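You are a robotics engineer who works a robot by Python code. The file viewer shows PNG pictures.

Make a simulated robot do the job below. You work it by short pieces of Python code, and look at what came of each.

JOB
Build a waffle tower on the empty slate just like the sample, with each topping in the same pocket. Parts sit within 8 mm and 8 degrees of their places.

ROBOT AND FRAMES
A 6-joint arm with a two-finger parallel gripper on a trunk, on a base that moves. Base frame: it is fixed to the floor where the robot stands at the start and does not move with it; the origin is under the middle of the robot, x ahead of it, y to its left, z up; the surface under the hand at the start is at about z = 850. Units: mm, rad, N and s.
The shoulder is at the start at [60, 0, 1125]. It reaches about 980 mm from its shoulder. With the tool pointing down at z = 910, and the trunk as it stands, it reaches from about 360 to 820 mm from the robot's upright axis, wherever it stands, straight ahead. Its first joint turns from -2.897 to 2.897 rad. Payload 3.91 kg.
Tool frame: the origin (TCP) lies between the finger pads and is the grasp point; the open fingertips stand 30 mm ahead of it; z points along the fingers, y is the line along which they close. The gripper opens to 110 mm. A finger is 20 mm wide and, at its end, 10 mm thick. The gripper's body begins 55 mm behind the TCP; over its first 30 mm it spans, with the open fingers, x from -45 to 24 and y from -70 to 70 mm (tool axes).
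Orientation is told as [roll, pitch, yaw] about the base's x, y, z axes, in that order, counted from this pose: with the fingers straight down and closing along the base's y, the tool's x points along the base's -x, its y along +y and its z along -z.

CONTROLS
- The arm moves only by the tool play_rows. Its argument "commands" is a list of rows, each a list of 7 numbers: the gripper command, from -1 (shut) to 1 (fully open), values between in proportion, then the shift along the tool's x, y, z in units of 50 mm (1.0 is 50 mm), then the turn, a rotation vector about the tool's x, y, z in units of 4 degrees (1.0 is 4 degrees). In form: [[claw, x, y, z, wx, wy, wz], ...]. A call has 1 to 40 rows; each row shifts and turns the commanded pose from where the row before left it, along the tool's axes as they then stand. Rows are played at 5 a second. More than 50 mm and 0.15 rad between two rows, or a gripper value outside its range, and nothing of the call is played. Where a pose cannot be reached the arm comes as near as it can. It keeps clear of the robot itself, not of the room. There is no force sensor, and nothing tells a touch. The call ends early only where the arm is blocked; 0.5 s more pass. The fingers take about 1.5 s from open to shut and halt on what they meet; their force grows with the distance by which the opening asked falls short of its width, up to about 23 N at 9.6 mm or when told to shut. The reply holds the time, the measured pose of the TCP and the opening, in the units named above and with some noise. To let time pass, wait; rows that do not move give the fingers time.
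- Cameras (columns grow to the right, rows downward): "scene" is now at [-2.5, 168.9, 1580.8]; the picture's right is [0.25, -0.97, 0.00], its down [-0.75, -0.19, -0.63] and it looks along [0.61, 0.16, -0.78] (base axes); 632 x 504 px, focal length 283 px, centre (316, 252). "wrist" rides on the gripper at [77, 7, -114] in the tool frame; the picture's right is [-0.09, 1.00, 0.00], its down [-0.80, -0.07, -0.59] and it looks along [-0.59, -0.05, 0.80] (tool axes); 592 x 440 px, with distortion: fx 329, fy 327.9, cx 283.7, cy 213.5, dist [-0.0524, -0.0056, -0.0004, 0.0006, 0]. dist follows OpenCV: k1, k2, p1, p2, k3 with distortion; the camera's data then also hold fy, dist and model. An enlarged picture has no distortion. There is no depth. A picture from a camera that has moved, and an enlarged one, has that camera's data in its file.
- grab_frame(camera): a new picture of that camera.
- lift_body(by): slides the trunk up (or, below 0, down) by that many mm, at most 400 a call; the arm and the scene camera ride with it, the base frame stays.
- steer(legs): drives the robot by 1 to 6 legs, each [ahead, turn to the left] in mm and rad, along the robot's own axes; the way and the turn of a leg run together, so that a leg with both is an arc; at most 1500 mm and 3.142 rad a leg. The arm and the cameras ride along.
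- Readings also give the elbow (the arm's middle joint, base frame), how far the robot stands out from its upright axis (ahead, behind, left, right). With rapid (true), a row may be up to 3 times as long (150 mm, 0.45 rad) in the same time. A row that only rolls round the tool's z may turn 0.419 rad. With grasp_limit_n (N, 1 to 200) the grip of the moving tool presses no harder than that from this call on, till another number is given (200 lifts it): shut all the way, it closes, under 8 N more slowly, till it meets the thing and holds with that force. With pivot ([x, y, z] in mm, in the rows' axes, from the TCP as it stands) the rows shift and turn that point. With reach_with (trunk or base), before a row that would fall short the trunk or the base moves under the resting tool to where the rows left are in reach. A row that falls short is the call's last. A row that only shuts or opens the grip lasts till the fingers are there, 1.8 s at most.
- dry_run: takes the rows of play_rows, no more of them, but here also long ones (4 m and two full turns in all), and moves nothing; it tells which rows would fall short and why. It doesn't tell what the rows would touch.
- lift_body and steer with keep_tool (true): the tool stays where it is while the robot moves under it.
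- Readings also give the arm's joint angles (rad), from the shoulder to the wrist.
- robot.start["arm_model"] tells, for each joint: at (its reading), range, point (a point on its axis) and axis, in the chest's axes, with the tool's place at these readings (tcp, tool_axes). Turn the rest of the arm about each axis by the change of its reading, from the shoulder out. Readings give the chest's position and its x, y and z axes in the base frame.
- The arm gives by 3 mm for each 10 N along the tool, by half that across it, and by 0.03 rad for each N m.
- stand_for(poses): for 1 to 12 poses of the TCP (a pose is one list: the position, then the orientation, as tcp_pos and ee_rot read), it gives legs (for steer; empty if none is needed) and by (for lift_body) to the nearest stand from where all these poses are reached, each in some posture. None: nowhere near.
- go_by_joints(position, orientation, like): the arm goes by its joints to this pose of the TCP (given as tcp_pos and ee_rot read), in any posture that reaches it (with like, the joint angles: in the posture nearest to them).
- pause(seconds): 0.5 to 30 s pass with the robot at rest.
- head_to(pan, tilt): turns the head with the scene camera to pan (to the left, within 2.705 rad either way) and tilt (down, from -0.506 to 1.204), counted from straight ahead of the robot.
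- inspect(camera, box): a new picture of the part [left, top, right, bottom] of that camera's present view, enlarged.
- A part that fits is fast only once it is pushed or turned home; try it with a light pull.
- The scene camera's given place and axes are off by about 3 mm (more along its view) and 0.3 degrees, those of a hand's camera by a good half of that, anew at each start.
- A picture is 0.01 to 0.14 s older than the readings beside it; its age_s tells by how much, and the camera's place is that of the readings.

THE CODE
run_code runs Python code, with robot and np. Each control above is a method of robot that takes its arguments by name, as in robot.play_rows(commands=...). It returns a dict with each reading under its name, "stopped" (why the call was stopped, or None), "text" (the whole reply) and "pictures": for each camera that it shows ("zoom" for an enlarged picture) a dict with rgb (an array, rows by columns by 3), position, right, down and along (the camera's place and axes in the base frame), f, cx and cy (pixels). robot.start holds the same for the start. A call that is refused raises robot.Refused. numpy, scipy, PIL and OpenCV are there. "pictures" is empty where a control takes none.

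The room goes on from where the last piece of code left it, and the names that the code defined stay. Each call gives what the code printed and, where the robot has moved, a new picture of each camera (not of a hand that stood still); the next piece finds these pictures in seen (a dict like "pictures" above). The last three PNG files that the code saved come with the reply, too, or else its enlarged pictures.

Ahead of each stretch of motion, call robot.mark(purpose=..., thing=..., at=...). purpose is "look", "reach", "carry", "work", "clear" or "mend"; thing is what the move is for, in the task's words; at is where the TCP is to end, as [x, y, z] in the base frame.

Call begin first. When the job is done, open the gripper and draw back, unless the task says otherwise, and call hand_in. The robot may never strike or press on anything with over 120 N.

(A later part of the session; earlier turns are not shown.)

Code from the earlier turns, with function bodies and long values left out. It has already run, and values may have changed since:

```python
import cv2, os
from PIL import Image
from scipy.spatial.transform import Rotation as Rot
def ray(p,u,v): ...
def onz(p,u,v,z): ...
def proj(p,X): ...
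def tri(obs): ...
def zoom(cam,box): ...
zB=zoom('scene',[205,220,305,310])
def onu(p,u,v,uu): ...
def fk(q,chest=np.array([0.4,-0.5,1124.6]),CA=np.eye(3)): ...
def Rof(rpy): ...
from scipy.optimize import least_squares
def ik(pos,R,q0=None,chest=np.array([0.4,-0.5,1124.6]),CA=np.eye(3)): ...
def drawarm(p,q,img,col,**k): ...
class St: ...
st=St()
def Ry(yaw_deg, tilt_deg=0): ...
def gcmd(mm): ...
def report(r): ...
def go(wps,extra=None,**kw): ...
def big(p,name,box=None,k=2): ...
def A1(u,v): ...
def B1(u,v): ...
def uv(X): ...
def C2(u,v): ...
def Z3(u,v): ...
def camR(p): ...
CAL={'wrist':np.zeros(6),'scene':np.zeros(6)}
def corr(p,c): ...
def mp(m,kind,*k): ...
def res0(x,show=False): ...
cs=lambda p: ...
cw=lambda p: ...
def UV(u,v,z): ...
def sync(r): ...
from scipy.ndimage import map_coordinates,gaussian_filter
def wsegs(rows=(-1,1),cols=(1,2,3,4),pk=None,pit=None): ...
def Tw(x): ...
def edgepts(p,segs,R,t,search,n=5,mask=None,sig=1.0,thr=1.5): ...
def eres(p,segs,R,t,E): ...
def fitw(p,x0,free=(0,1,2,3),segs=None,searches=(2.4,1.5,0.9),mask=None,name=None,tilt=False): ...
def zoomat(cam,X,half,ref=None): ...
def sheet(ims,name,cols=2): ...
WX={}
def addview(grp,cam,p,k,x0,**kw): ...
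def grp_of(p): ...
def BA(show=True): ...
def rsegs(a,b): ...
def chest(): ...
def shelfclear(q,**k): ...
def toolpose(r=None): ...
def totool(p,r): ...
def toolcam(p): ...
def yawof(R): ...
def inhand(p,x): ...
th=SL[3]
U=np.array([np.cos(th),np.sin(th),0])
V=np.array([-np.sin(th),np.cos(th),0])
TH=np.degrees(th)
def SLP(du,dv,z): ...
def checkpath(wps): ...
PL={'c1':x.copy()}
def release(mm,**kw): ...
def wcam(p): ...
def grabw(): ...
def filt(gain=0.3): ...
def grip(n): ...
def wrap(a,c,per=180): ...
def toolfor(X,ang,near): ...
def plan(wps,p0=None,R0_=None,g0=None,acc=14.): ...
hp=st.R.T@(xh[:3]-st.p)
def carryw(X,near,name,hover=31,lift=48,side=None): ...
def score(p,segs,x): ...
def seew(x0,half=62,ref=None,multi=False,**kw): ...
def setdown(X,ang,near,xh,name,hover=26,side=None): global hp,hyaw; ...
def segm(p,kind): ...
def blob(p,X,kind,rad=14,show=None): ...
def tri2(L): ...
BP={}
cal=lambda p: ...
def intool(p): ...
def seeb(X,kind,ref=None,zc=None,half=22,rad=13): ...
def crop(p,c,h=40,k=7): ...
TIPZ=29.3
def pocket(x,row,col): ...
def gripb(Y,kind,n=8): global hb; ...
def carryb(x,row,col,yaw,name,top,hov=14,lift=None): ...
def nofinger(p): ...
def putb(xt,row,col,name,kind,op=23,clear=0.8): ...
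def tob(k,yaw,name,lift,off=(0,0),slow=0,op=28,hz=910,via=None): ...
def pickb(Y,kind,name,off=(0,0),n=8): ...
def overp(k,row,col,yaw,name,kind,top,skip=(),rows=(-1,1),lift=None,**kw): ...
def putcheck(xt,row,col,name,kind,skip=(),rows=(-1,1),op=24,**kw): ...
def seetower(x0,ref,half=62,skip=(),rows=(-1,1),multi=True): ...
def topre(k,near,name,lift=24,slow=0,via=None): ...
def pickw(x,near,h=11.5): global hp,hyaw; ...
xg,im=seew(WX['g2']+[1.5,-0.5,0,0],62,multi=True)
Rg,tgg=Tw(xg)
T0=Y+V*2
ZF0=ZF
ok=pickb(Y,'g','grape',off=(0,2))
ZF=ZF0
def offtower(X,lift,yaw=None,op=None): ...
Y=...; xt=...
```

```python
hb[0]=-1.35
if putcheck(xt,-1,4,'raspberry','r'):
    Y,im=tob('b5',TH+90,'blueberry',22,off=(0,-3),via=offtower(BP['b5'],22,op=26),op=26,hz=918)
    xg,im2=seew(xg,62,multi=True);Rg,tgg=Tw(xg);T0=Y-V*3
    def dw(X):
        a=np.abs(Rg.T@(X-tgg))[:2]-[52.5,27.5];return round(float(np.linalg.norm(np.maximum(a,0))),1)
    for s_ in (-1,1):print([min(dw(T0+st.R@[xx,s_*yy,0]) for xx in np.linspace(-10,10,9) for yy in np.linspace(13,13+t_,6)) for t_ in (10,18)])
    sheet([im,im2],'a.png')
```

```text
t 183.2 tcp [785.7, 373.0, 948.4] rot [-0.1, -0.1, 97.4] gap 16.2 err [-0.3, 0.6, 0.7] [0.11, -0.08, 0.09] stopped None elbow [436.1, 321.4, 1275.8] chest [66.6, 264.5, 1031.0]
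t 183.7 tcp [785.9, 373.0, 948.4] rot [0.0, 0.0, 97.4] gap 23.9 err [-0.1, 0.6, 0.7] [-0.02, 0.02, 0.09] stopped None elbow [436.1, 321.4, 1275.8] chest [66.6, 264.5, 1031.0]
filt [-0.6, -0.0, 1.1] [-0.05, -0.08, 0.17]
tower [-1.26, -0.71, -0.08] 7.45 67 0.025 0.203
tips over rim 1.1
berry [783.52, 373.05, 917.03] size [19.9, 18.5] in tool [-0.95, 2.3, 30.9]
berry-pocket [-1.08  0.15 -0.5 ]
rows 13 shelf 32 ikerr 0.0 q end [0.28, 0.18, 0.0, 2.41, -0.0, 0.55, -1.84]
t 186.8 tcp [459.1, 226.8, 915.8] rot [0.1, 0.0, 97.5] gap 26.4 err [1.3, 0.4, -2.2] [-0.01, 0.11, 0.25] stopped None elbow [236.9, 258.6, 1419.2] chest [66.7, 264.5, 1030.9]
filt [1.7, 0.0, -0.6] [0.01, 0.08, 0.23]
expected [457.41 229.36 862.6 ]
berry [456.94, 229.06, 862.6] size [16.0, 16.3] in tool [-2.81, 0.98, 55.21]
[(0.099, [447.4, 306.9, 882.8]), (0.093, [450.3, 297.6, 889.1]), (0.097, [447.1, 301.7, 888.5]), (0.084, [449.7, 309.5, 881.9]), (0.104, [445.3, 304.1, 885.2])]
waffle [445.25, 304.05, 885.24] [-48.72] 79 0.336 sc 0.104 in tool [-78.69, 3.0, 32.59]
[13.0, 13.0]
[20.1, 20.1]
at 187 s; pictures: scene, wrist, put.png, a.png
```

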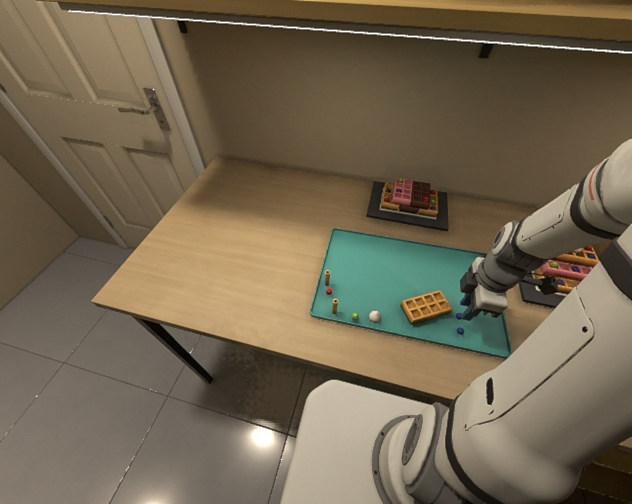

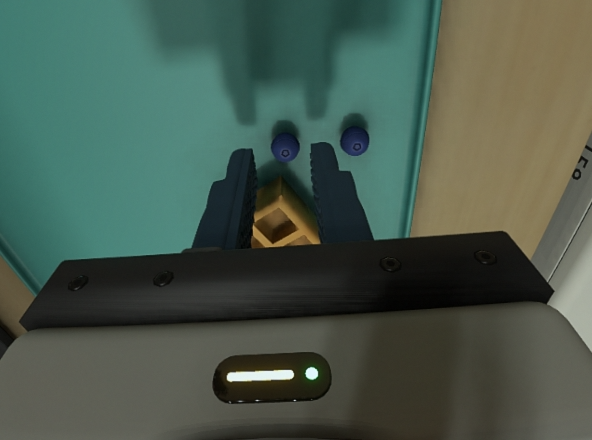

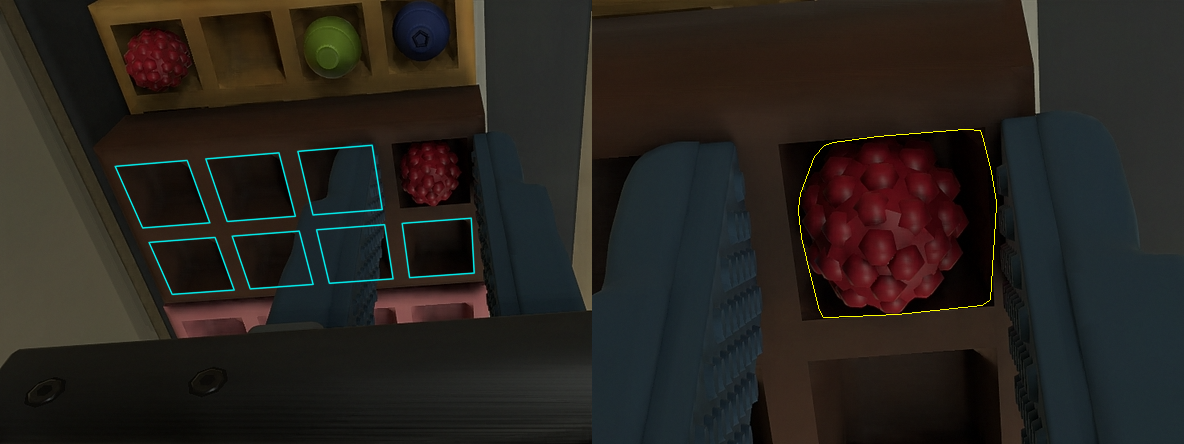

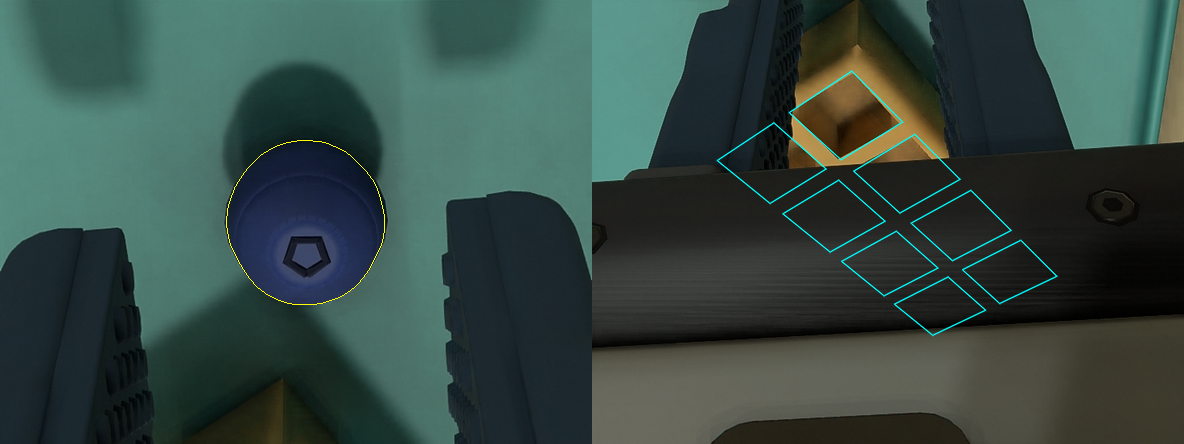

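```python
WX['g2']=np.array([447.33-1.5,307.95+0.5,881.0,np.radians(-51.27)])
PL['c2'][:2]+=[0.5,0.3];PL['p'][:2]+=[0.6,0.5]
if pickb(Y,'b','blueberry',off=(0,-1.5)):
    xt,Yh=overp('c2',-1,2,TH+90,'blueberry','b',930,skip=[(-1,4)],lift=st.p[2]+52)
```

```text
t 188.1 tcp [457.5, 227.7, 891.0] rot [0.1, 0.0, 97.4] gap 26.4 err [0.4, 0.1, 1.9] [-0.02, 0.09, 0.06] stopped None elbow [260.9, 251.4, 1410.8] chest [66.8, 264.4, 1030.9]
filt [0.4, 0.3, 0.8] [-0.03, 0.01, 0.11]
berry [457.37, 229.02, 862.6] size [15.8, 16.4] in tool [-1.34, -0.31, 26.75]
t 189.8 tcp [457.2, 227.6, 891.0] rot [0.1, 0.0, 97.4] gap 15.3 err [-0.1, -0.1, 1.7] [-0.01, 0.09, 0.03] stopped None elbow [260.9, 251.4, 1410.8] chest [66.6, 264.5, 1030.9]
berry [457.56, 229.26, 862.6] size [17.5, 16.4] in tool [-1.55, -0.52, 26.75]
rows 17 shelf 28 ikerr 0.0 q end [-0.01, 0.96, 0.0, 0.88, -0.0, 1.3, -1.55]
t 193.7 tcp [834.0, 378.1, 961.5] rot [0.1, 0.1, 97.6] gap 15.4 err [-0.5, -0.1, -0.8] [-0.07, 0.11, 0.3] stopped None elbow [470.6, 323.0, 1230.5] chest [66.7, 264.5, 1030.9]
filt [-0.7, -0.0, -0.6] [-0.01, 0.09, 0.26]
tower [0.9, -0.11, -0.0] 7.47 41 0.022 0.179
berry [834.12, 379.5, 935.37] size [16.4, 16.6] in tool [-1.3, -0.04, 26.75]
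berry-pocket [-1.07 -0.01 17.57] hb [-1.55  0.   26.75]
at 194 s; pictures: scene, wrist, a.png
```

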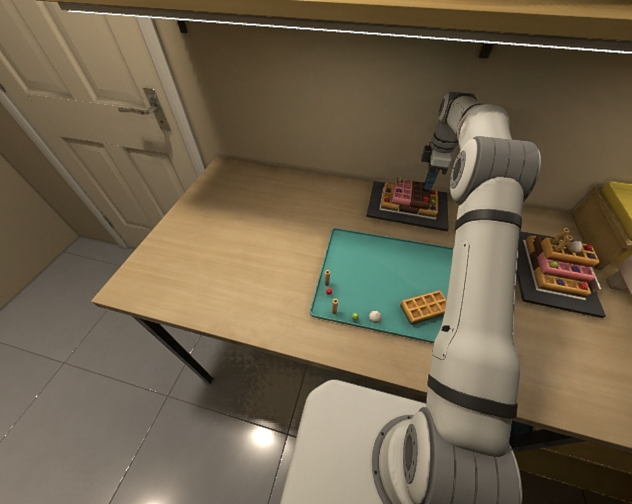

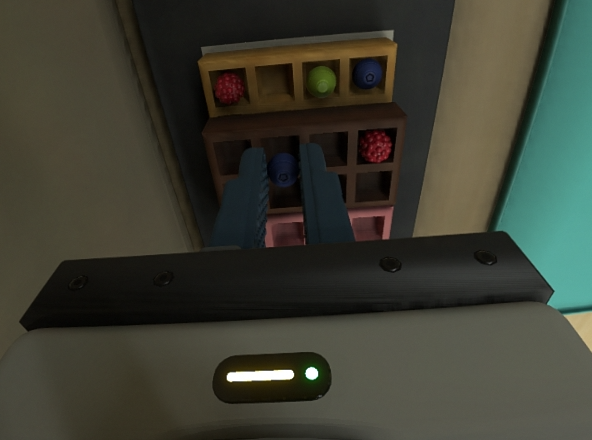

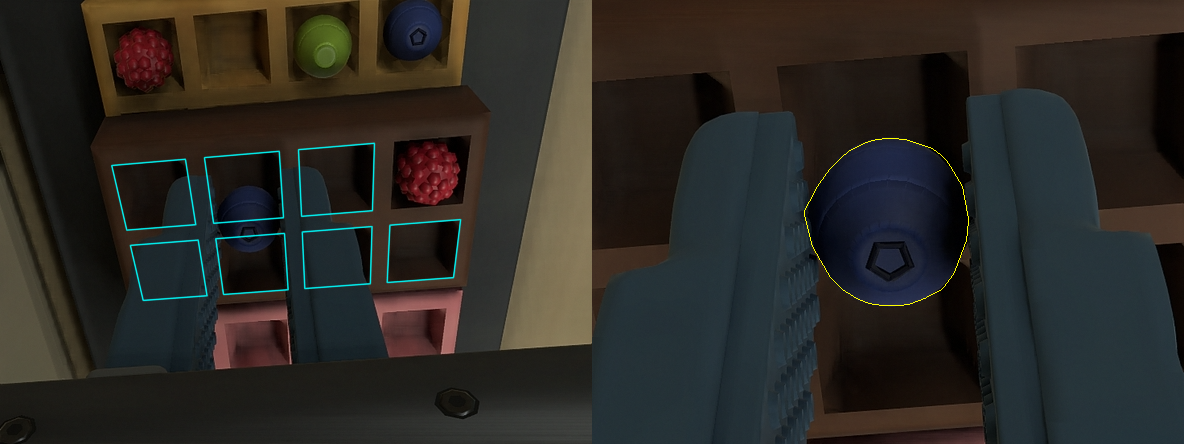

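```python
hb[0]=-1.35
if putcheck(xt,-1,2,'blueberry','b',skip=[(-1,4)],op=23):
    x=topre('g2',39,'golden waffle',lift=25,via=offtower(WX['g2'][:3],25,yaw=39))
```

```text
t 195.0 tcp [835.0, 378.3, 947.6] rot [0.1, 0.1, 97.6] gap 15.4 err [-0.4, -0.0, -0.3] [-0.07, 0.08, 0.22] stopped None elbow [472.8, 324.0, 1224.6] chest [66.8, 264.5, 1030.9]
t 195.5 tcp [835.1, 378.3, 947.4] rot [0.1, 0.1, 97.0] gap 23.2 err [-0.3, -0.0, -0.5] [-0.06, 0.02, -0.35] stopped None elbow [472.8, 324.0, 1224.6] chest [66.8, 264.5, 1030.9]
filt [-0.3, 0.3, -0.1] [-0.08, 0.02, -0.37]
tower [-0.91, -0.53, -0.38] 7.9 23 0.023 0.166
tips over rim 1.16
berry [834.99, 379.83, 915.02] size [16.1, 16.9] in tool [-1.5, 0.1, 32.86]
berry-pocket [ 0.71  0.53 -2.4 ]
rows 14 shelf 29 ikerr 0.0 q end [0.03, 0.14, 0.0, 2.44, -0.0, 0.57, -0.57]
t 198.7 tcp [448.0, 307.8, 923.0] rot [-0.3, 0.1, 38.7] gap 110.0 err [0.7, -0.1, -2.0] [-0.3, -0.17, -0.06] stopped None elbow [219.8, 282.6, 1420.1] chest [66.6, 264.5, 1030.9]
filt [-0.4, -0.2, -2.0] [-0.35, -0.09, -0.04]
[(0.25, [448.1, 307.8, 881.9]), (0.25, [448.1, 307.8, 881.9]), (0.207, [444.9, 311.7, 881.9]), (0.25, [448.1, 307.8, 881.9]), (0.193, [444.1, 304.6, 881.9])]
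waffle [448.07, 307.81, 881.91] [-51.14] 159 0.027 sc 0.25 in tool [-0.66, -0.53, 42.47]
[447.33 307.95 881.    -0.89]
at 199 s; pictures: scene, wrist, put.png, a.png
```

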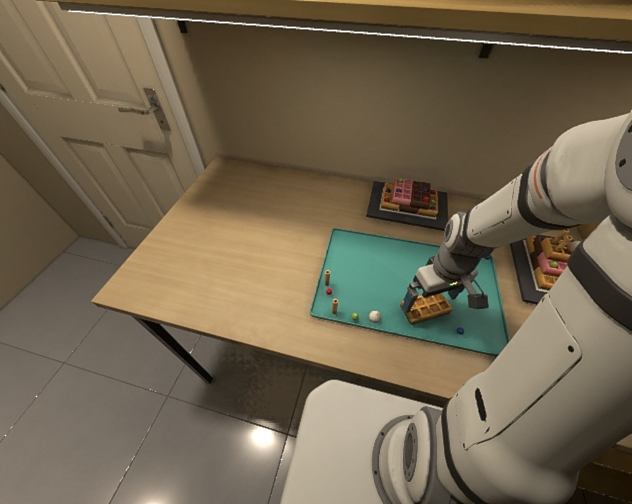

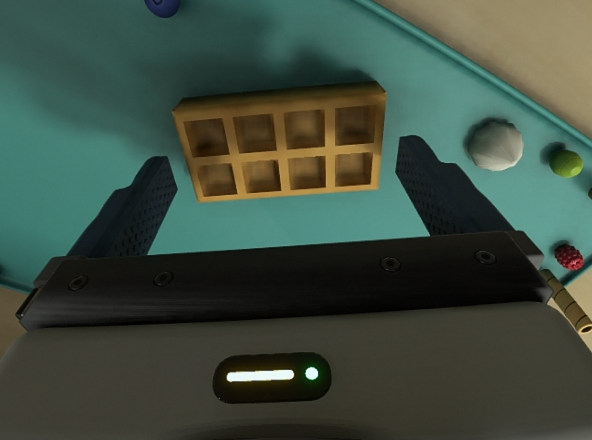

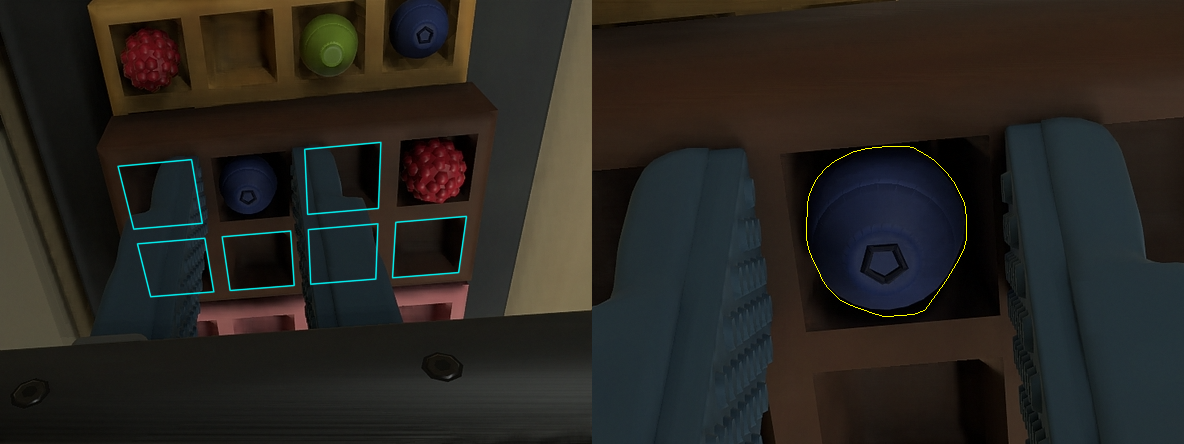

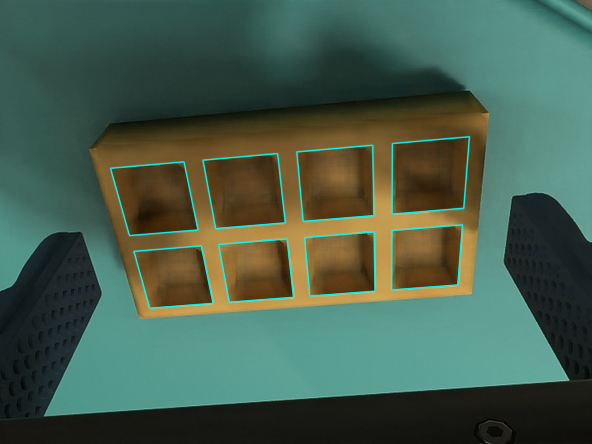

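```python
zc_w=wcam(zoom('wrist',[440,95,592,215]));zc_s=cs(zoom('scene',[318,262,403,330]));zt=zoomat('scene',SLP(0,0,895),100)
sheet([zc_w['rgb'],zc_s['rgb'],zt['rgb']],'s.png')
robot.mark(purpose='reach',thing='golden waffle',at=(x[:3]+[0,0,11.5]).tolist())
if pickw(x,39):
    top=(PL['c2'][:3]+PL['p'][:3])/2+[0,0,26]-V*0.3
    p=carryw(top,97,'golden waffle',hover=19,lift=66)
    xt,im1=seetower(PL['c2'],p,rows=(-1,));xh,im2=seew(np.r_[st.p+st.R@hp,th],58,p);print(uv(xh[:3]-xt[:3]));sheet([im1,im2],'a.png')
```

```text
t 200.0 tcp [447.9, 308.1, 893.9] rot [-0.2, 0.2, 38.7] gap 110.0 err [-0.2, 0.3, 0.5] [-0.29, -0.01, -0.13] stopped None elbow [256.5, 286.4, 1412.6] chest [66.5, 264.5, 1030.9]
waffle [446.88, 308.15, 881.49] [-51.1] 159 0.033 sc 0.239 in tool [0.71, 1.01, 11.92]
t 201.2 tcp [448.1, 308.1, 893.9] rot [-0.1, 0.1, 38.7] gap 104.8 err [0.0, 0.3, 0.5] [-0.16, 0.02, -0.13] stopped None elbow [256.5, 286.4, 1412.6] chest [66.6, 264.5, 1030.9]
waffle [447.49, 307.28, 881.57] [-51.12] 158 0.035 sc 0.241 in tool [0.79, -0.05, 11.85]
rows 15 shelf 26 ikerr 0.0 q end [-0.07, 0.91, 0.0, 0.93, 0.0, 1.29, -1.49]
t 204.8 tcp [816.4, 418.3, 973.9] rot [-0.1, -0.1, 97.2] gap 104.8 err [-0.3, -0.7, -0.7] [0.13, -0.1, -0.08] stopped None elbow [461.7, 343.9, 1243.9] chest [66.8, 264.6, 1030.9]
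filt [-0.0, -0.3, -0.2] [0.13, -0.05, -0.13]
tower [0.13, -0.33, 0.2] 7.67 80 0.017 0.235
waffle [816.84, 418.05, 957.46] [7.3] 156 0.027 sc 0.242 in tool [0.94, -0.06, 17.12]
[-0.   28.08 39.47]
at 205 s; pictures: scene, wrist, s.png, a.png
```

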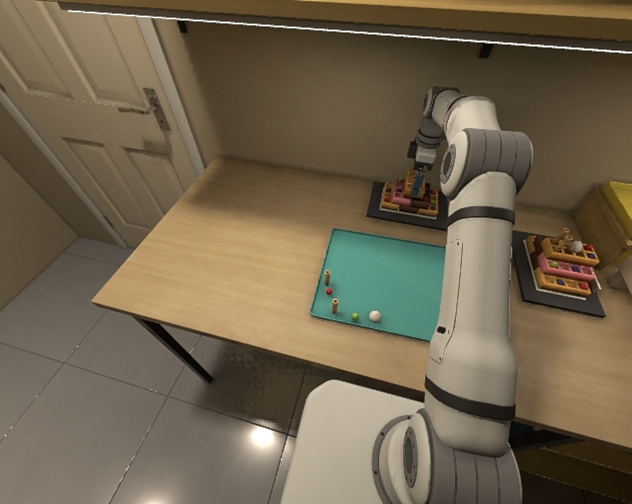

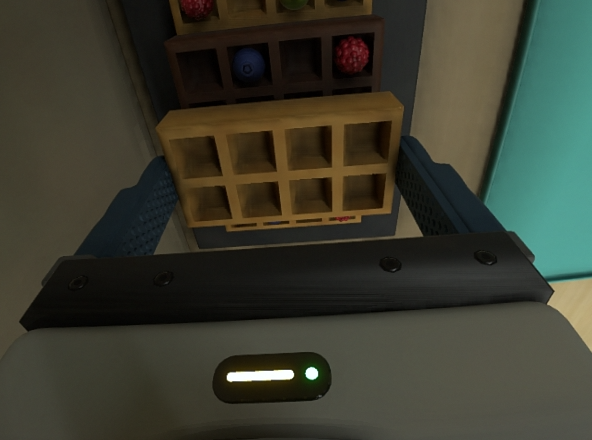

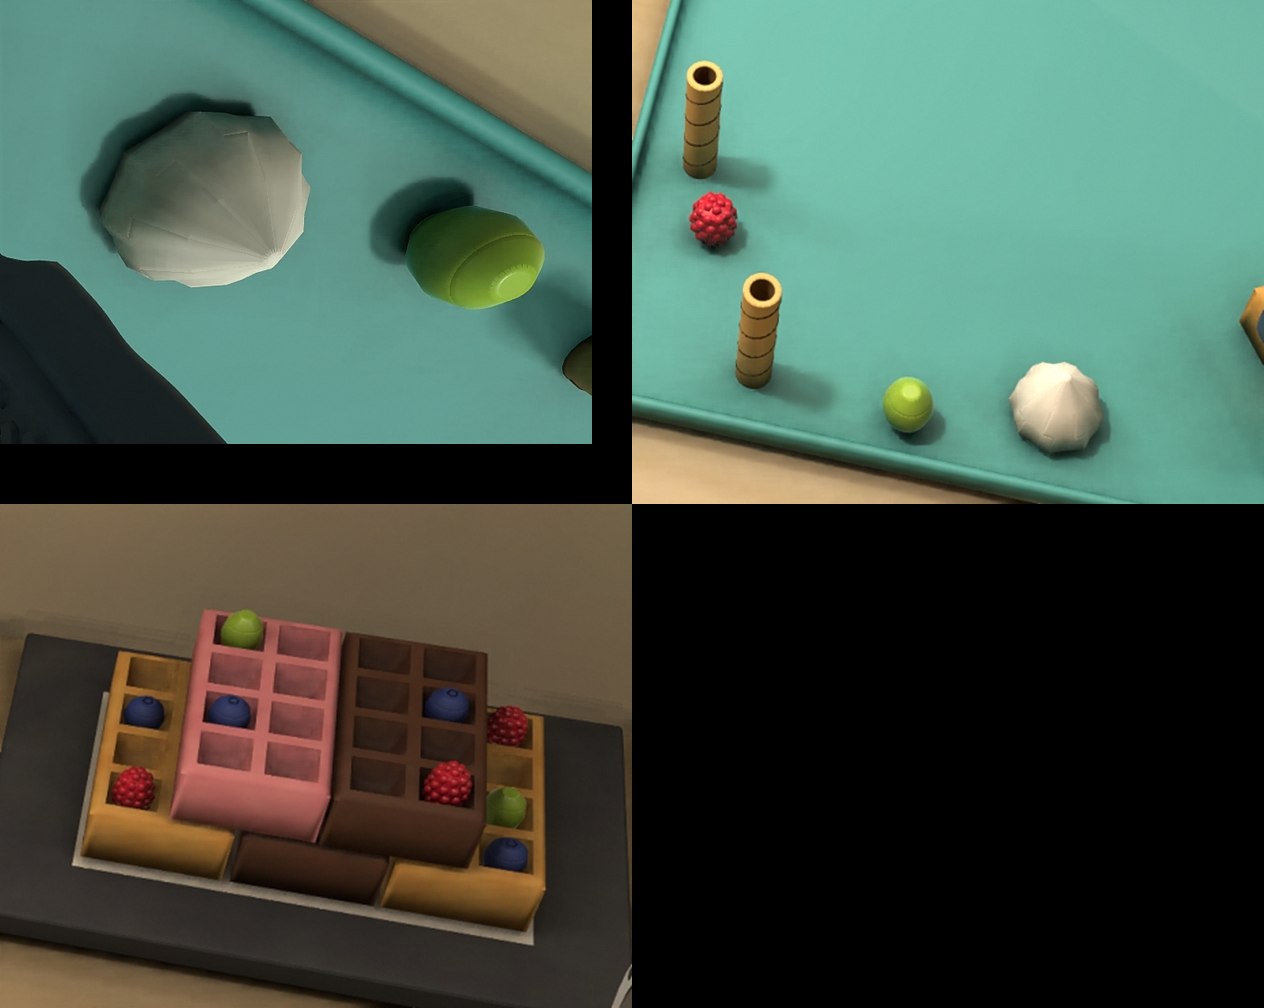

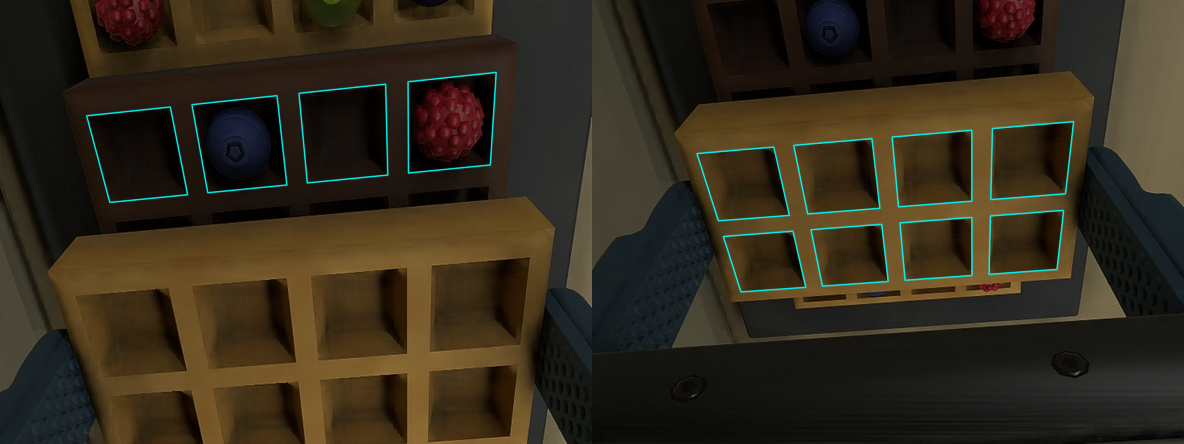

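```python
xh6,_=seew(xh,58,p,tilt=True)
p=setdown(xt[:3]+V*28.0-U*0.2+[0,0,25.8],np.degrees(xt[3])-0.2,97,xh,'golden waffle',hover=9)
xt2,im1=seetower(xt,p,rows=(-1,));xh,im2=seew(np.r_[st.p+st.R@hp,th],58,p);d=uv(xh[:3]-xt2[:3]);print(d);sheet([im1,im2],'put.png')
```

```text
waffle [816.82, 418.11, 957.35] [7.3, 0.33, -0.03] 156 0.022 sc 0.242 in tool [0.87, -0.05, 17.23]
t 205.7 tcp [816.2, 419.1, 962.0] rot [0.1, -0.1, 97.1] gap 104.8 err [-0.3, 0.2, 1.1] [0.11, 0.07, -0.27] stopped None elbow [458.1, 340.3, 1245.0] chest [66.8, 264.5, 1030.9]
filt [-0.8, 0.2, 0.8] [0.12, 0.03, -0.27]
tower [-0.17, 0.08, -0.47] 7.77 80 0.02 0.223
waffle [816.41, 418.03, 944.0] [7.38] 157 0.034 sc 0.242 in tool [0.92, -0.04, 17.15]
[-0.27 28.01 26.47]
at 206 s; pictures: scene, wrist, put.png
```

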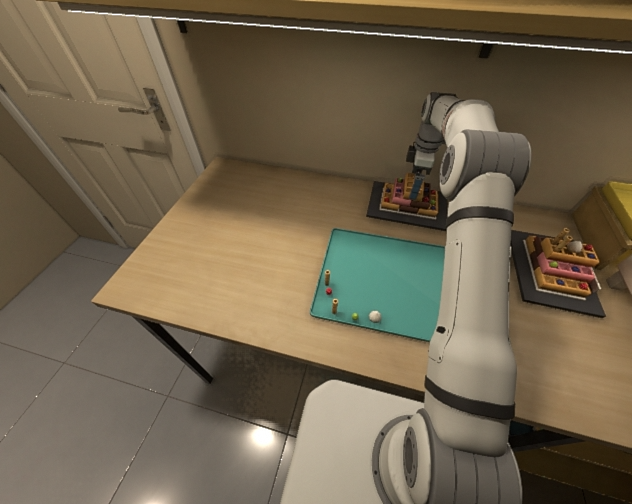

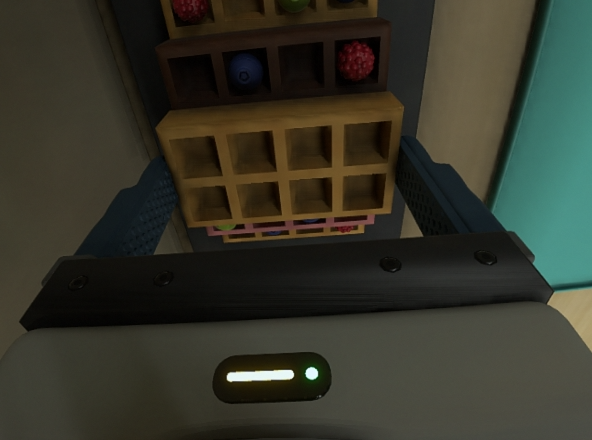

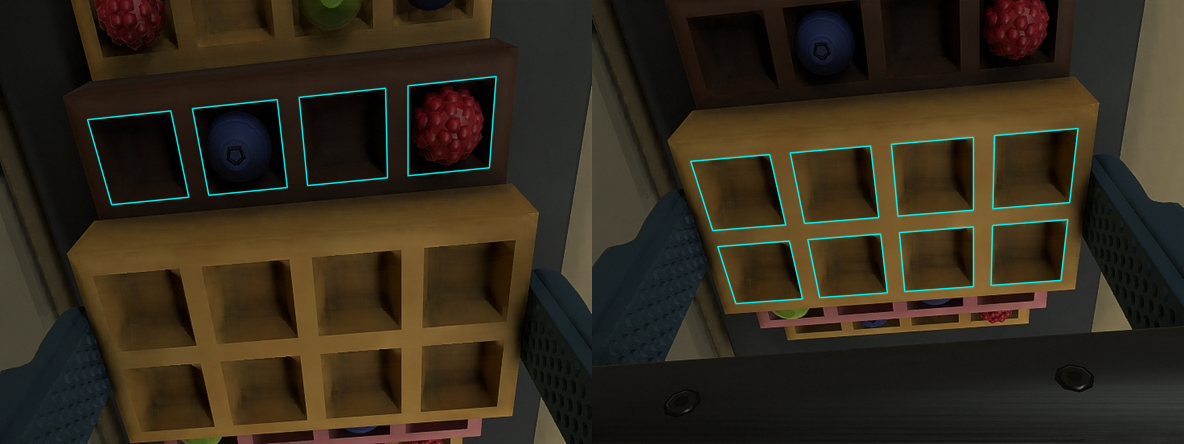

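```python
PL['top']=np.r_[PL['c2'][:3]+(xh[:3]-xt2[:3]),xh[3]];PL['top'][2]=943.8
robot.mark(purpose='clear',thing='golden waffle',at=(st.p+[0,0,28]).tolist())
release(110)
SP={}
for k,o in (('s1',[(corr(zB,CAL['scene']),150,228),(zc_s,704-632,75)]),('s2',[(corr(zB,CAL['scene']),172,352),(zc_s,762-632,289)])):
    SP[k]=np.mean([onz(p_,u,v,910.3) for p_,u,v in o],0)+[2,-1,0];print(k,SP[k],uv(SP[k]))
def tos(k,lift,slow=0,via=None,pre=None):
    X=SP[k];R=Ry(TH+90);tg=np.array([X[0],X[1],950]);d=st.p-tg;d[2]=0;d/=np.linalg.norm(d)
    wps=(pre or ([dict(p=st.p+[0,0,slow],v=10)] if slow else [])+[dict(p=st.p+[0,0,lift],r=8,v=16)])+(via or [])+[dict(p=tg+d*14+[0,0,12],R=R,g=gcmd(27),r=25),dict(p=tg,v=18)]
    if not checkpath(wps):return None
    robot.mark(purpose='reach',thing='wafer stick',at=[tg[0],tg[1],ZF+24+TIPZ]);go(wps);p=filt()
    return wcam(zoomat('wrist',X-[0,0,25],32,wcam(p)))
if st.last['finger_gap']>108.5:
    zs=tos('s1',27,slow=15,via=offtower(SP['s1'],27));Image.fromarray(zs['rgb']).resize((1184,888),Image.LANCZOS).save('a.png')
```

```text
t 206.3 tcp [816.5, 419.2, 961.7] rot [0.0, -0.1, 97.6] gap 110.3 err [0.3, 0.3, 0.6] [0.02, -0.0, 0.33] stopped None elbow [458.9, 342.0, 1240.6] chest [66.8, 264.5, 1030.9]
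s1 [426.62 556.02 910.3 ] [493.57 497.54 910.3 ]
s2 [357.79 510.82 910.3 ] [419.58 461.42 910.3 ]
rows 15 shelf 27 ikerr 0.0 q end [-0.62, 0.26, 0.0, 2.16, -0.0, 0.72, -0.94]
t 209.8 tcp [427.2, 556.9, 950.1] rot [-0.2, 0.2, 97.3] gap 29.2 err [0.6, 0.9, 0.1] [-0.2, -0.26, 0.07] stopped None elbow [227.7, 369.2, 1410.8] chest [66.7, 264.6, 1030.9]
filt [-0.1, 0.8, 0.7] [-0.18, -0.2, 0.02]
at 210 s; pictures: scene, wrist, a.png
```

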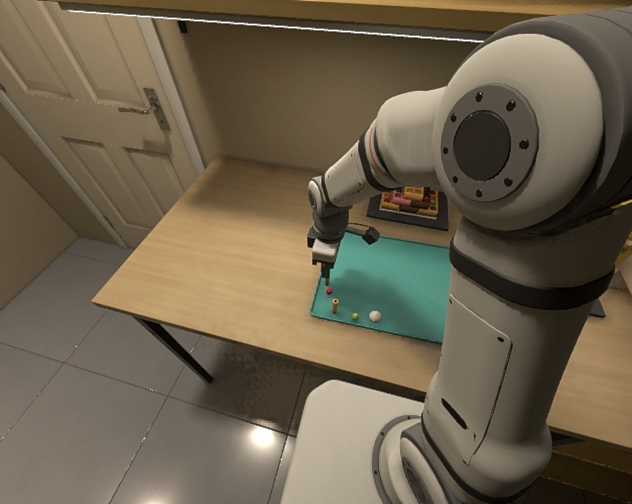

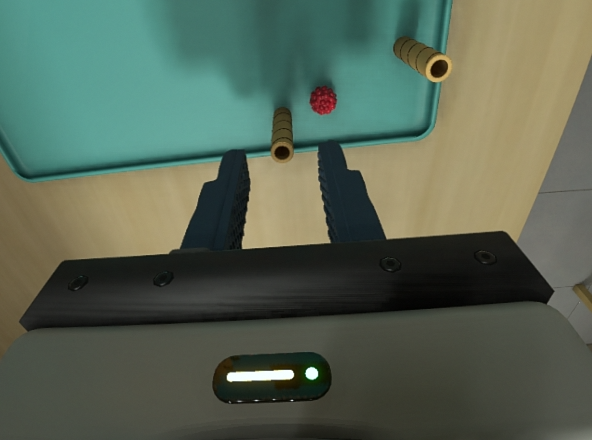

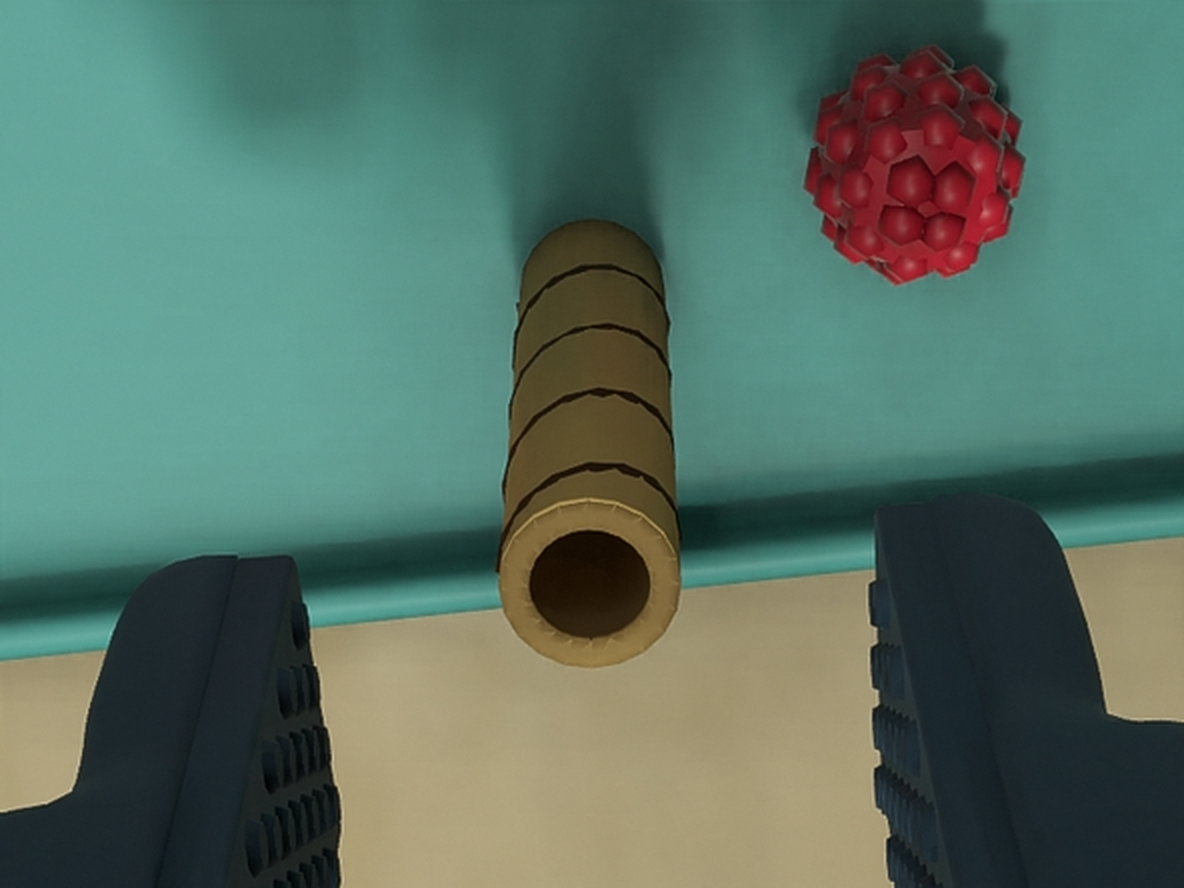

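```python
def hole(z,X,r=4.0):
    c=proj(z,X)[0];pr=z['f']/((X-z['position'])@z['along']);g=cv2.GaussianBlur(z['rgb'],(0,0),1.2)[...,0].astype(float);pts=[]
    for it in range(2):
        pts=[]
        for a in np.linspace(0,2*np.pi,48,endpoint=False):
            rr=np.arange(0.45*r*pr,1.3*r*pr,0.5);P=c+rr[:,None]*[np.cos(a),np.sin(a)*0.88];v=np.log(map_coordinates(g,[P[:,1],P[:,0]],order=1)+8);k=np.argmax(v[3:]-v[:-3]);pts.append((P[k+1]+P[k+2])/2)
        Q=np.array([onz(z,u,v,X[2])[:2] for u,v in pts])
        s=least_squares(lambda y:np.linalg.norm(Q-y[:2],axis=1)-y[2],np.r_[Q.mean(0),r],loss='cauchy',f_scale=0.15);c=proj(z,np.r_[s.x[:2],X[2]])[0]
    print('hole',s.x.round(2).tolist(),'res',np.median(np.abs(s.fun)).round(3),'in tool',(st.R.T@(np.r_[s.x[:2],X[2]]-st.p)).round(2).tolist());return np.r_[s.x[:2],X[2]],s.x[2]
def drawstick(z,Xt,axis=np.array([0,0,-1.]),r=5.7):
    im=z['rgb'].copy();a=np.linspace(0,2*np.pi,40);C=np.stack([np.cos(a),np.sin(a),0*a],1)*r
    for h in (0,55):cv2.polylines(im,[(proj(z,Xt+axis*h+C)*16).astype('int32')],True,(0,255,255),1,cv2.LINE_AA,4)
    return im
T=onz(zs,294.8,291.8,910.3);print(T,'outer',np.linalg.norm(onz(zs,250,292,910.3)-onz(zs,340,291,910.3)),'foot front',onz(zs,295.8,109.8,855.3),'foot w',np.linalg.norm(onz(zs,259.5,142,855.3)-onz(zs,331.5,139,855.3)))
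T,rh=hole(zs,T,3.8);im0=drawstick(zs,T)
tg=np.array([T[0],T[1],ZF+24+TIPZ])
robot.mark(purpose='reach',thing='wafer stick',at=tg.tolist())
go([dict(p=tg+[0,0,32],v=8),dict(p=tg,v=10)]);p=filt()
zs=wcam(zoomat('wrist',T-[0,0,22],32,wcam(p)));T2,rh2=hole(zs,T,3.8);sheet([im0,drawstick(zs,T2)],'a.png')
```

```text
[427.13 554.69 910.3 ] outer 11.735064420832892 foot front [427.31 549.14 855.3 ] foot w 11.844508901380603
hole [427.18, 554.75, 3.8] res 0.027 in tool [1.53, -0.36, 39.91]
t 211.1 tcp [427.2, 553.3, 909.1] rot [-0.1, 0.2, 97.3] gap 26.4 err [0.0, -1.5, 0.8] [-0.16, -0.08, 0.07] stopped None elbow [248.3, 389.2, 1396.3] chest [66.8, 264.7, 1030.9]
filt [-0.1, -1.6, 1.0] [-0.11, -0.06, 0.04]
hole [427.4, 556.44, 3.76] res 0.037 in tool [-2.11, -0.51, -1.71]
at 211 s; pictures: scene, wrist, a.png
```

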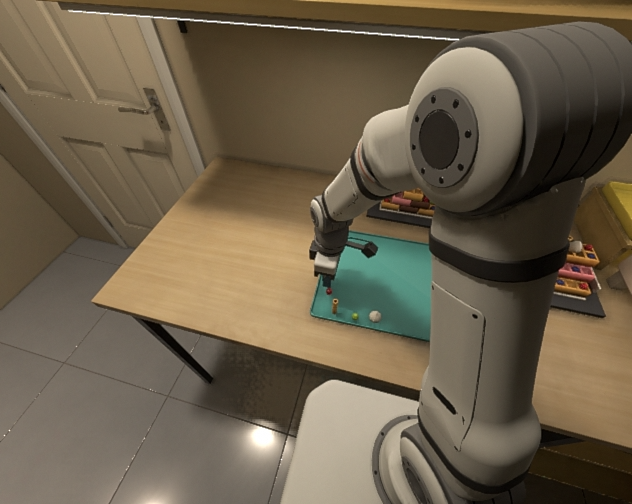

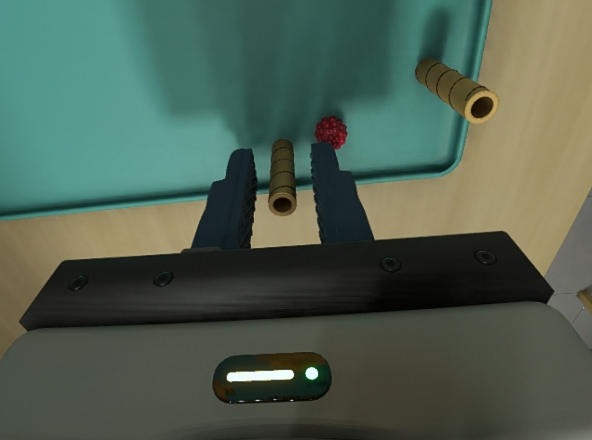

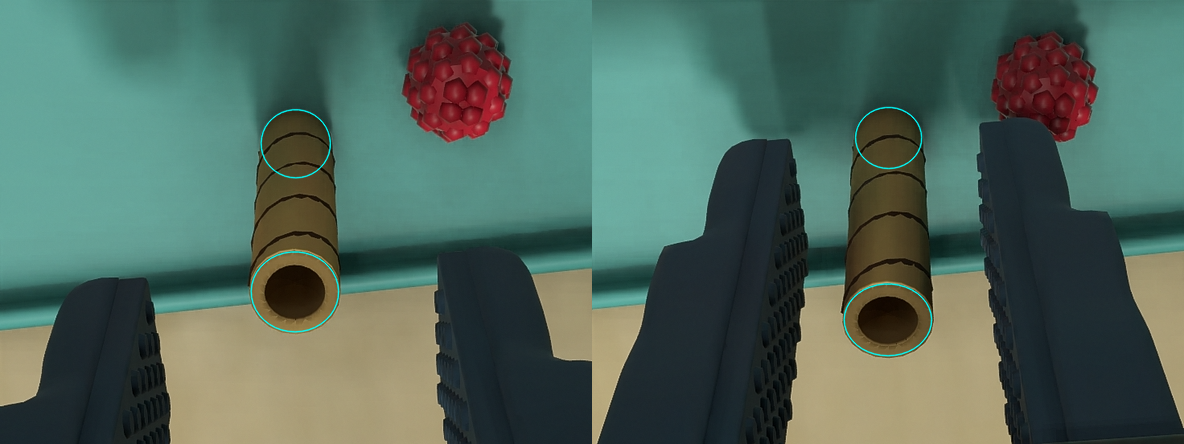

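```python
def grip(n):
    r=robot.play_rows(commands=[[-1,0,0,0,0,0,0],[-1,0,0,0,0,0,0]],grasp_limit_n=n);st.g=-1;report(r);return r
def seestick(Xt,p=None):
    z=wcam(zoomat('wrist',Xt-[0,0,22],32,wcam(p or grabw())));T,r=hole(z,Xt,3.8);return T,drawstick(z,T,r=5.9)
def carrys(row,name,vias):
    global hs
    R=Ry(TH+90);P=pocket(PL['top'],row,1);tg=P+[0,0,45]-R@hs
    wps=[dict(p=st.p+[0,0,36],r=18,v=20)]+[dict(p=SLP(a,b,tg[2]+c),R=R,r=40,v=v_) for a,b,c,v_ in vias]+[dict(p=tg+[0,0,18],R=R,v=18)]
    if not checkpath(wps):return None
    rows,_=plan(wps);print(robot.dry_run(commands=rows)['text'][:300])
    robot.mark(purpose='carry',thing=name,at=tg.tolist());go(wps);return filt()
grip(8);T3,im0=seestick(T2);hs=st.R.T@(T3-st.p);hs[1]=0;print(hs)
if 10.5<st.last['finger_gap']<12.8:
    p=carrys(1,'wafer stick',[(-75,58,9,42),(-10,32,20,30)])
    xt,im1=seetower(PL['top'],p);T4,im2=seestick(st.p+st.R@hs,p);print('stick-pocket',uv(T4-[0,0,55]-pocket(xt,1,1)));sheet([im0,im2,im1],'a.png')
```

```text
t 212.9 tcp [427.3, 553.3, 909.1] rot [-0.1, 0.2, 97.3] gap 11.4 err [0.1, -1.0, 0.5] [-0.13, -0.06, 0.06] stopped None elbow [248.3, 389.2, 1396.3] chest [66.6, 264.5, 1030.9]
hole [426.78, 556.43, 3.74] res 0.036 in tool [-2.18, 0.1, -1.71]
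[-2.18  0.   -1.71]
rows 17 shelf 25 ikerr 0.0 q end [-0.08, 1.1, 0.0, 0.49, -0.0, 1.55, -1.48]
every row is in reach
t 216.8 tcp [851.1, 433.2, 1003.5] rot [-0.1, 0.2, 97.3] gap 11.4 err [-1.2, -0.1, -1.6] [-0.21, -0.14, 0.07] stopped None elbow [490.3, 355.3, 1184.9] chest [66.6, 264.6, 1030.9]
filt [-1.0, -0.3, -1.1] [-0.19, -0.08, 0.05]
tower [0.52, -0.02, 1.27] 7.6 141 0.022 0.234
hole [851.52, 435.5, 3.83] res 0.08 in tool [-2.29, 0.19, -1.71]
stick-pocket [-0.97  0.    6.4 ]
at 217 s; pictures: scene, wrist, a.png
```

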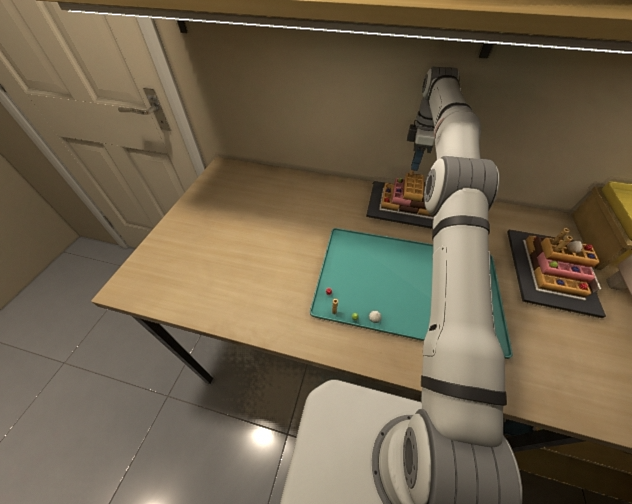

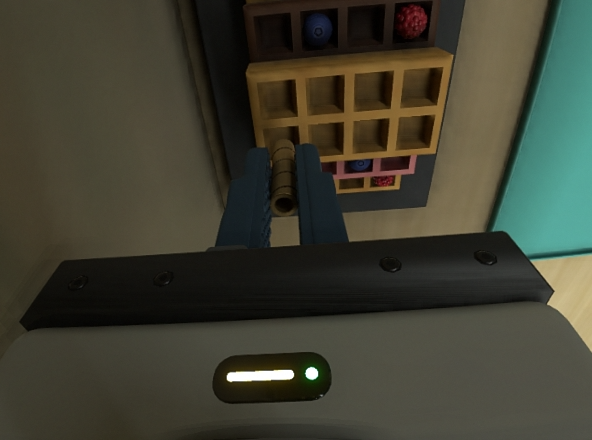

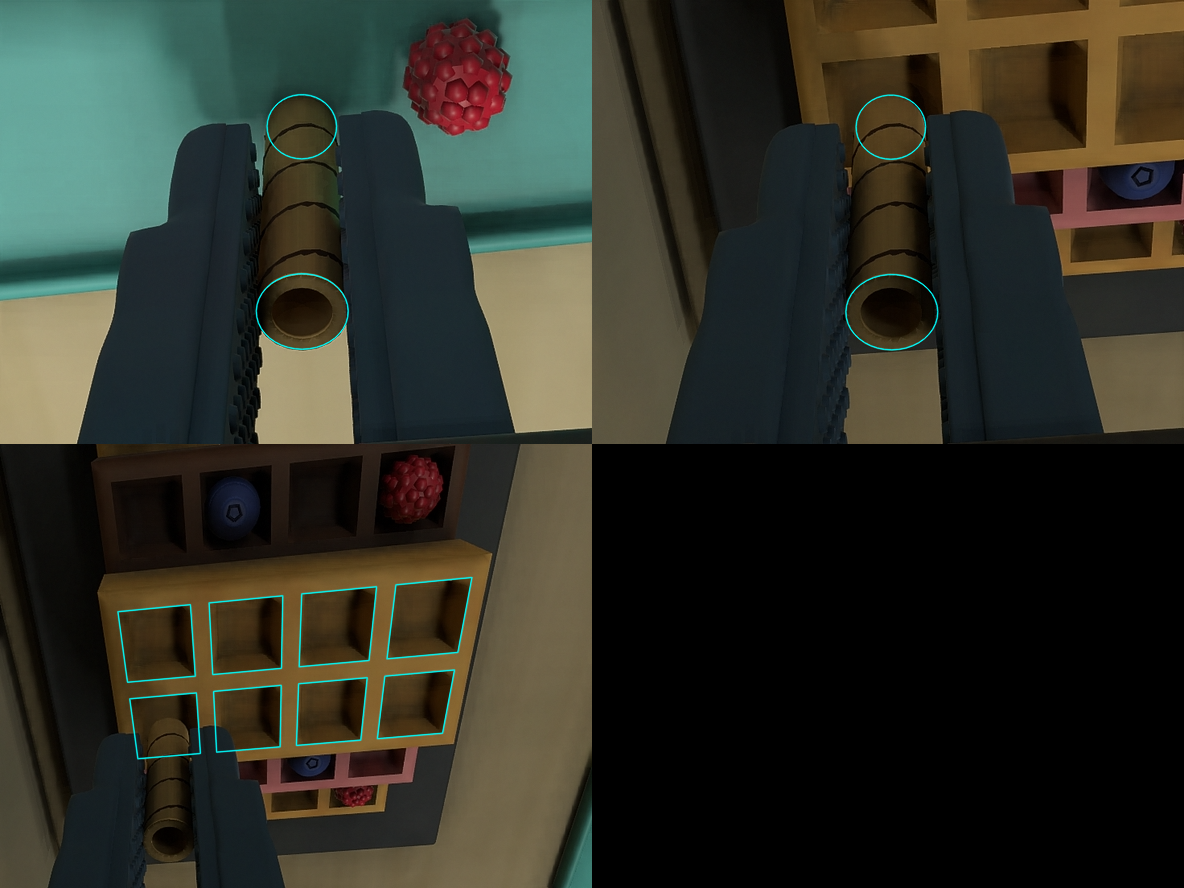

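```python
def puts(xt,row,name,skip=()):
    tg=pocket(xt,row,1)+[0,0,45-0.9]-st.R@hs
    robot.mark(purpose='carry',thing=name,at=tg.tolist())
    go([dict(p=tg+[0,0,11],v=5),dict(p=tg,v=4)]);p=filt(0.2)
    xt2,im1=seetower(xt,p,multi=False,skip=skip);T4,im2=seestick(st.p+st.R@hs,p);d=uv(T4-[0,0,55]-pocket(xt2,row,1));print('foot-pocket',d);sheet([im1,im2],'put.png');return xt2,d
xt2,d=puts(xt,1,'wafer stick')
```

```text
t 218.0 tcp [853.1, 435.1, 988.4] rot [-0.1, 0.2, 97.3] gap 11.4 err [0.3, 1.6, 0.9] [-0.16, -0.12, 0.06] stopped None elbow [491.1, 354.2, 1183.0] chest [66.7, 264.5, 1031.0]
filt [0.3, 1.6, 0.6] [-0.14, -0.15, 0.0]
tower [-0.75, -0.49, -1.26] 7.66 134 0.022 0.228
hole [852.34, 436.02, 3.84] res 0.061 in tool [-2.3, 0.19, -1.71]
foot-pocket [ 0.73  0.77 -9.52]
at 218 s; pictures: scene, wrist, put.png
```

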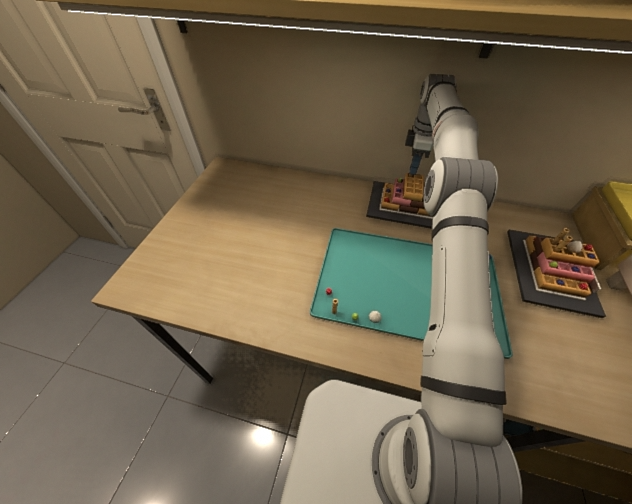

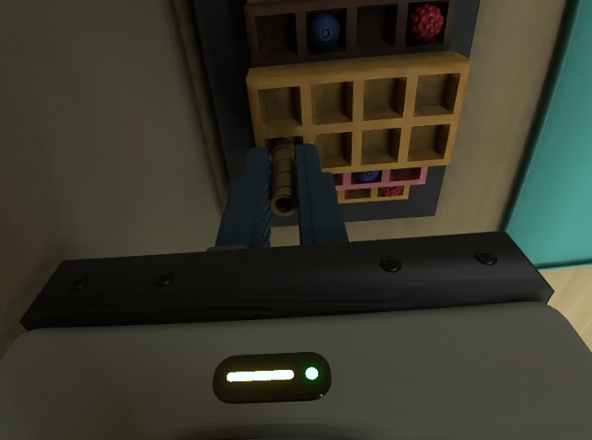

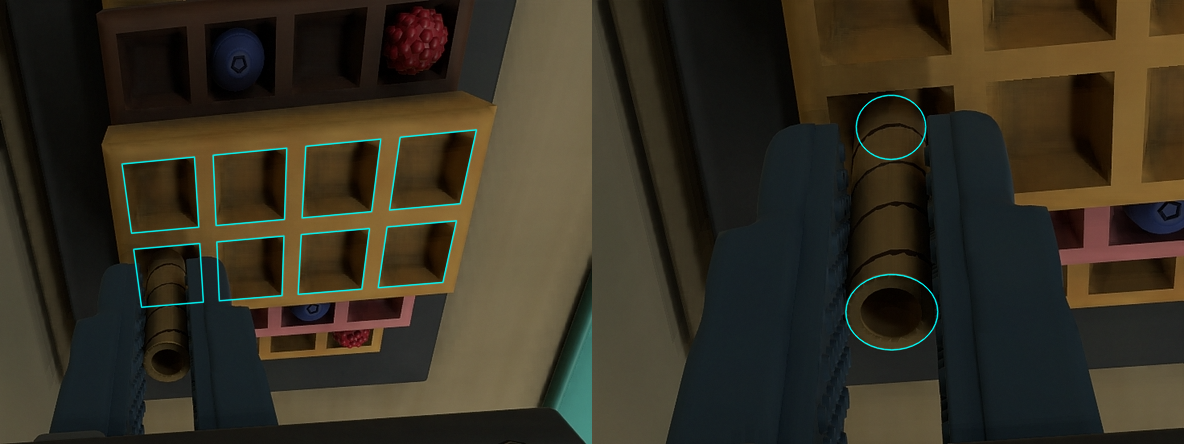

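```python
robot.mark(purpose='clear',thing='wafer stick',at=(st.p+V*30+[0,0,6]).tolist())
release(26);p=grabw()
xt3,im1=seetower(xt2,p,multi=False,skip=[(1,1)]);T5,im2=seestick(pocket(xt3,1,1)+[0.5,0.7,45],p);print('top-pocket',uv(T5-pocket(xt3,1,1)));sheet([im1,im2],'put.png')
```

```text
t 218.9 tcp [852.4, 434.4, 984.7] rot [-0.1, 0.2, 97.3] gap 26.5 err [-0.4, 0.6, -2.9] [-0.13, -0.09, 0.06] stopped None elbow [491.8, 351.2, 1182.7] chest [66.8, 264.5, 1030.9]
tower [0.63, 0.28, 1.34] 7.67 125 0.022 0.231
hole [852.53, 436.42, 3.82] res 0.054 in tool [-2.66, -0.05, -2.57]
top-pocket [ 0.31  0.94 45.  ]
at 219 s; pictures: scene, wrist, put.png
```

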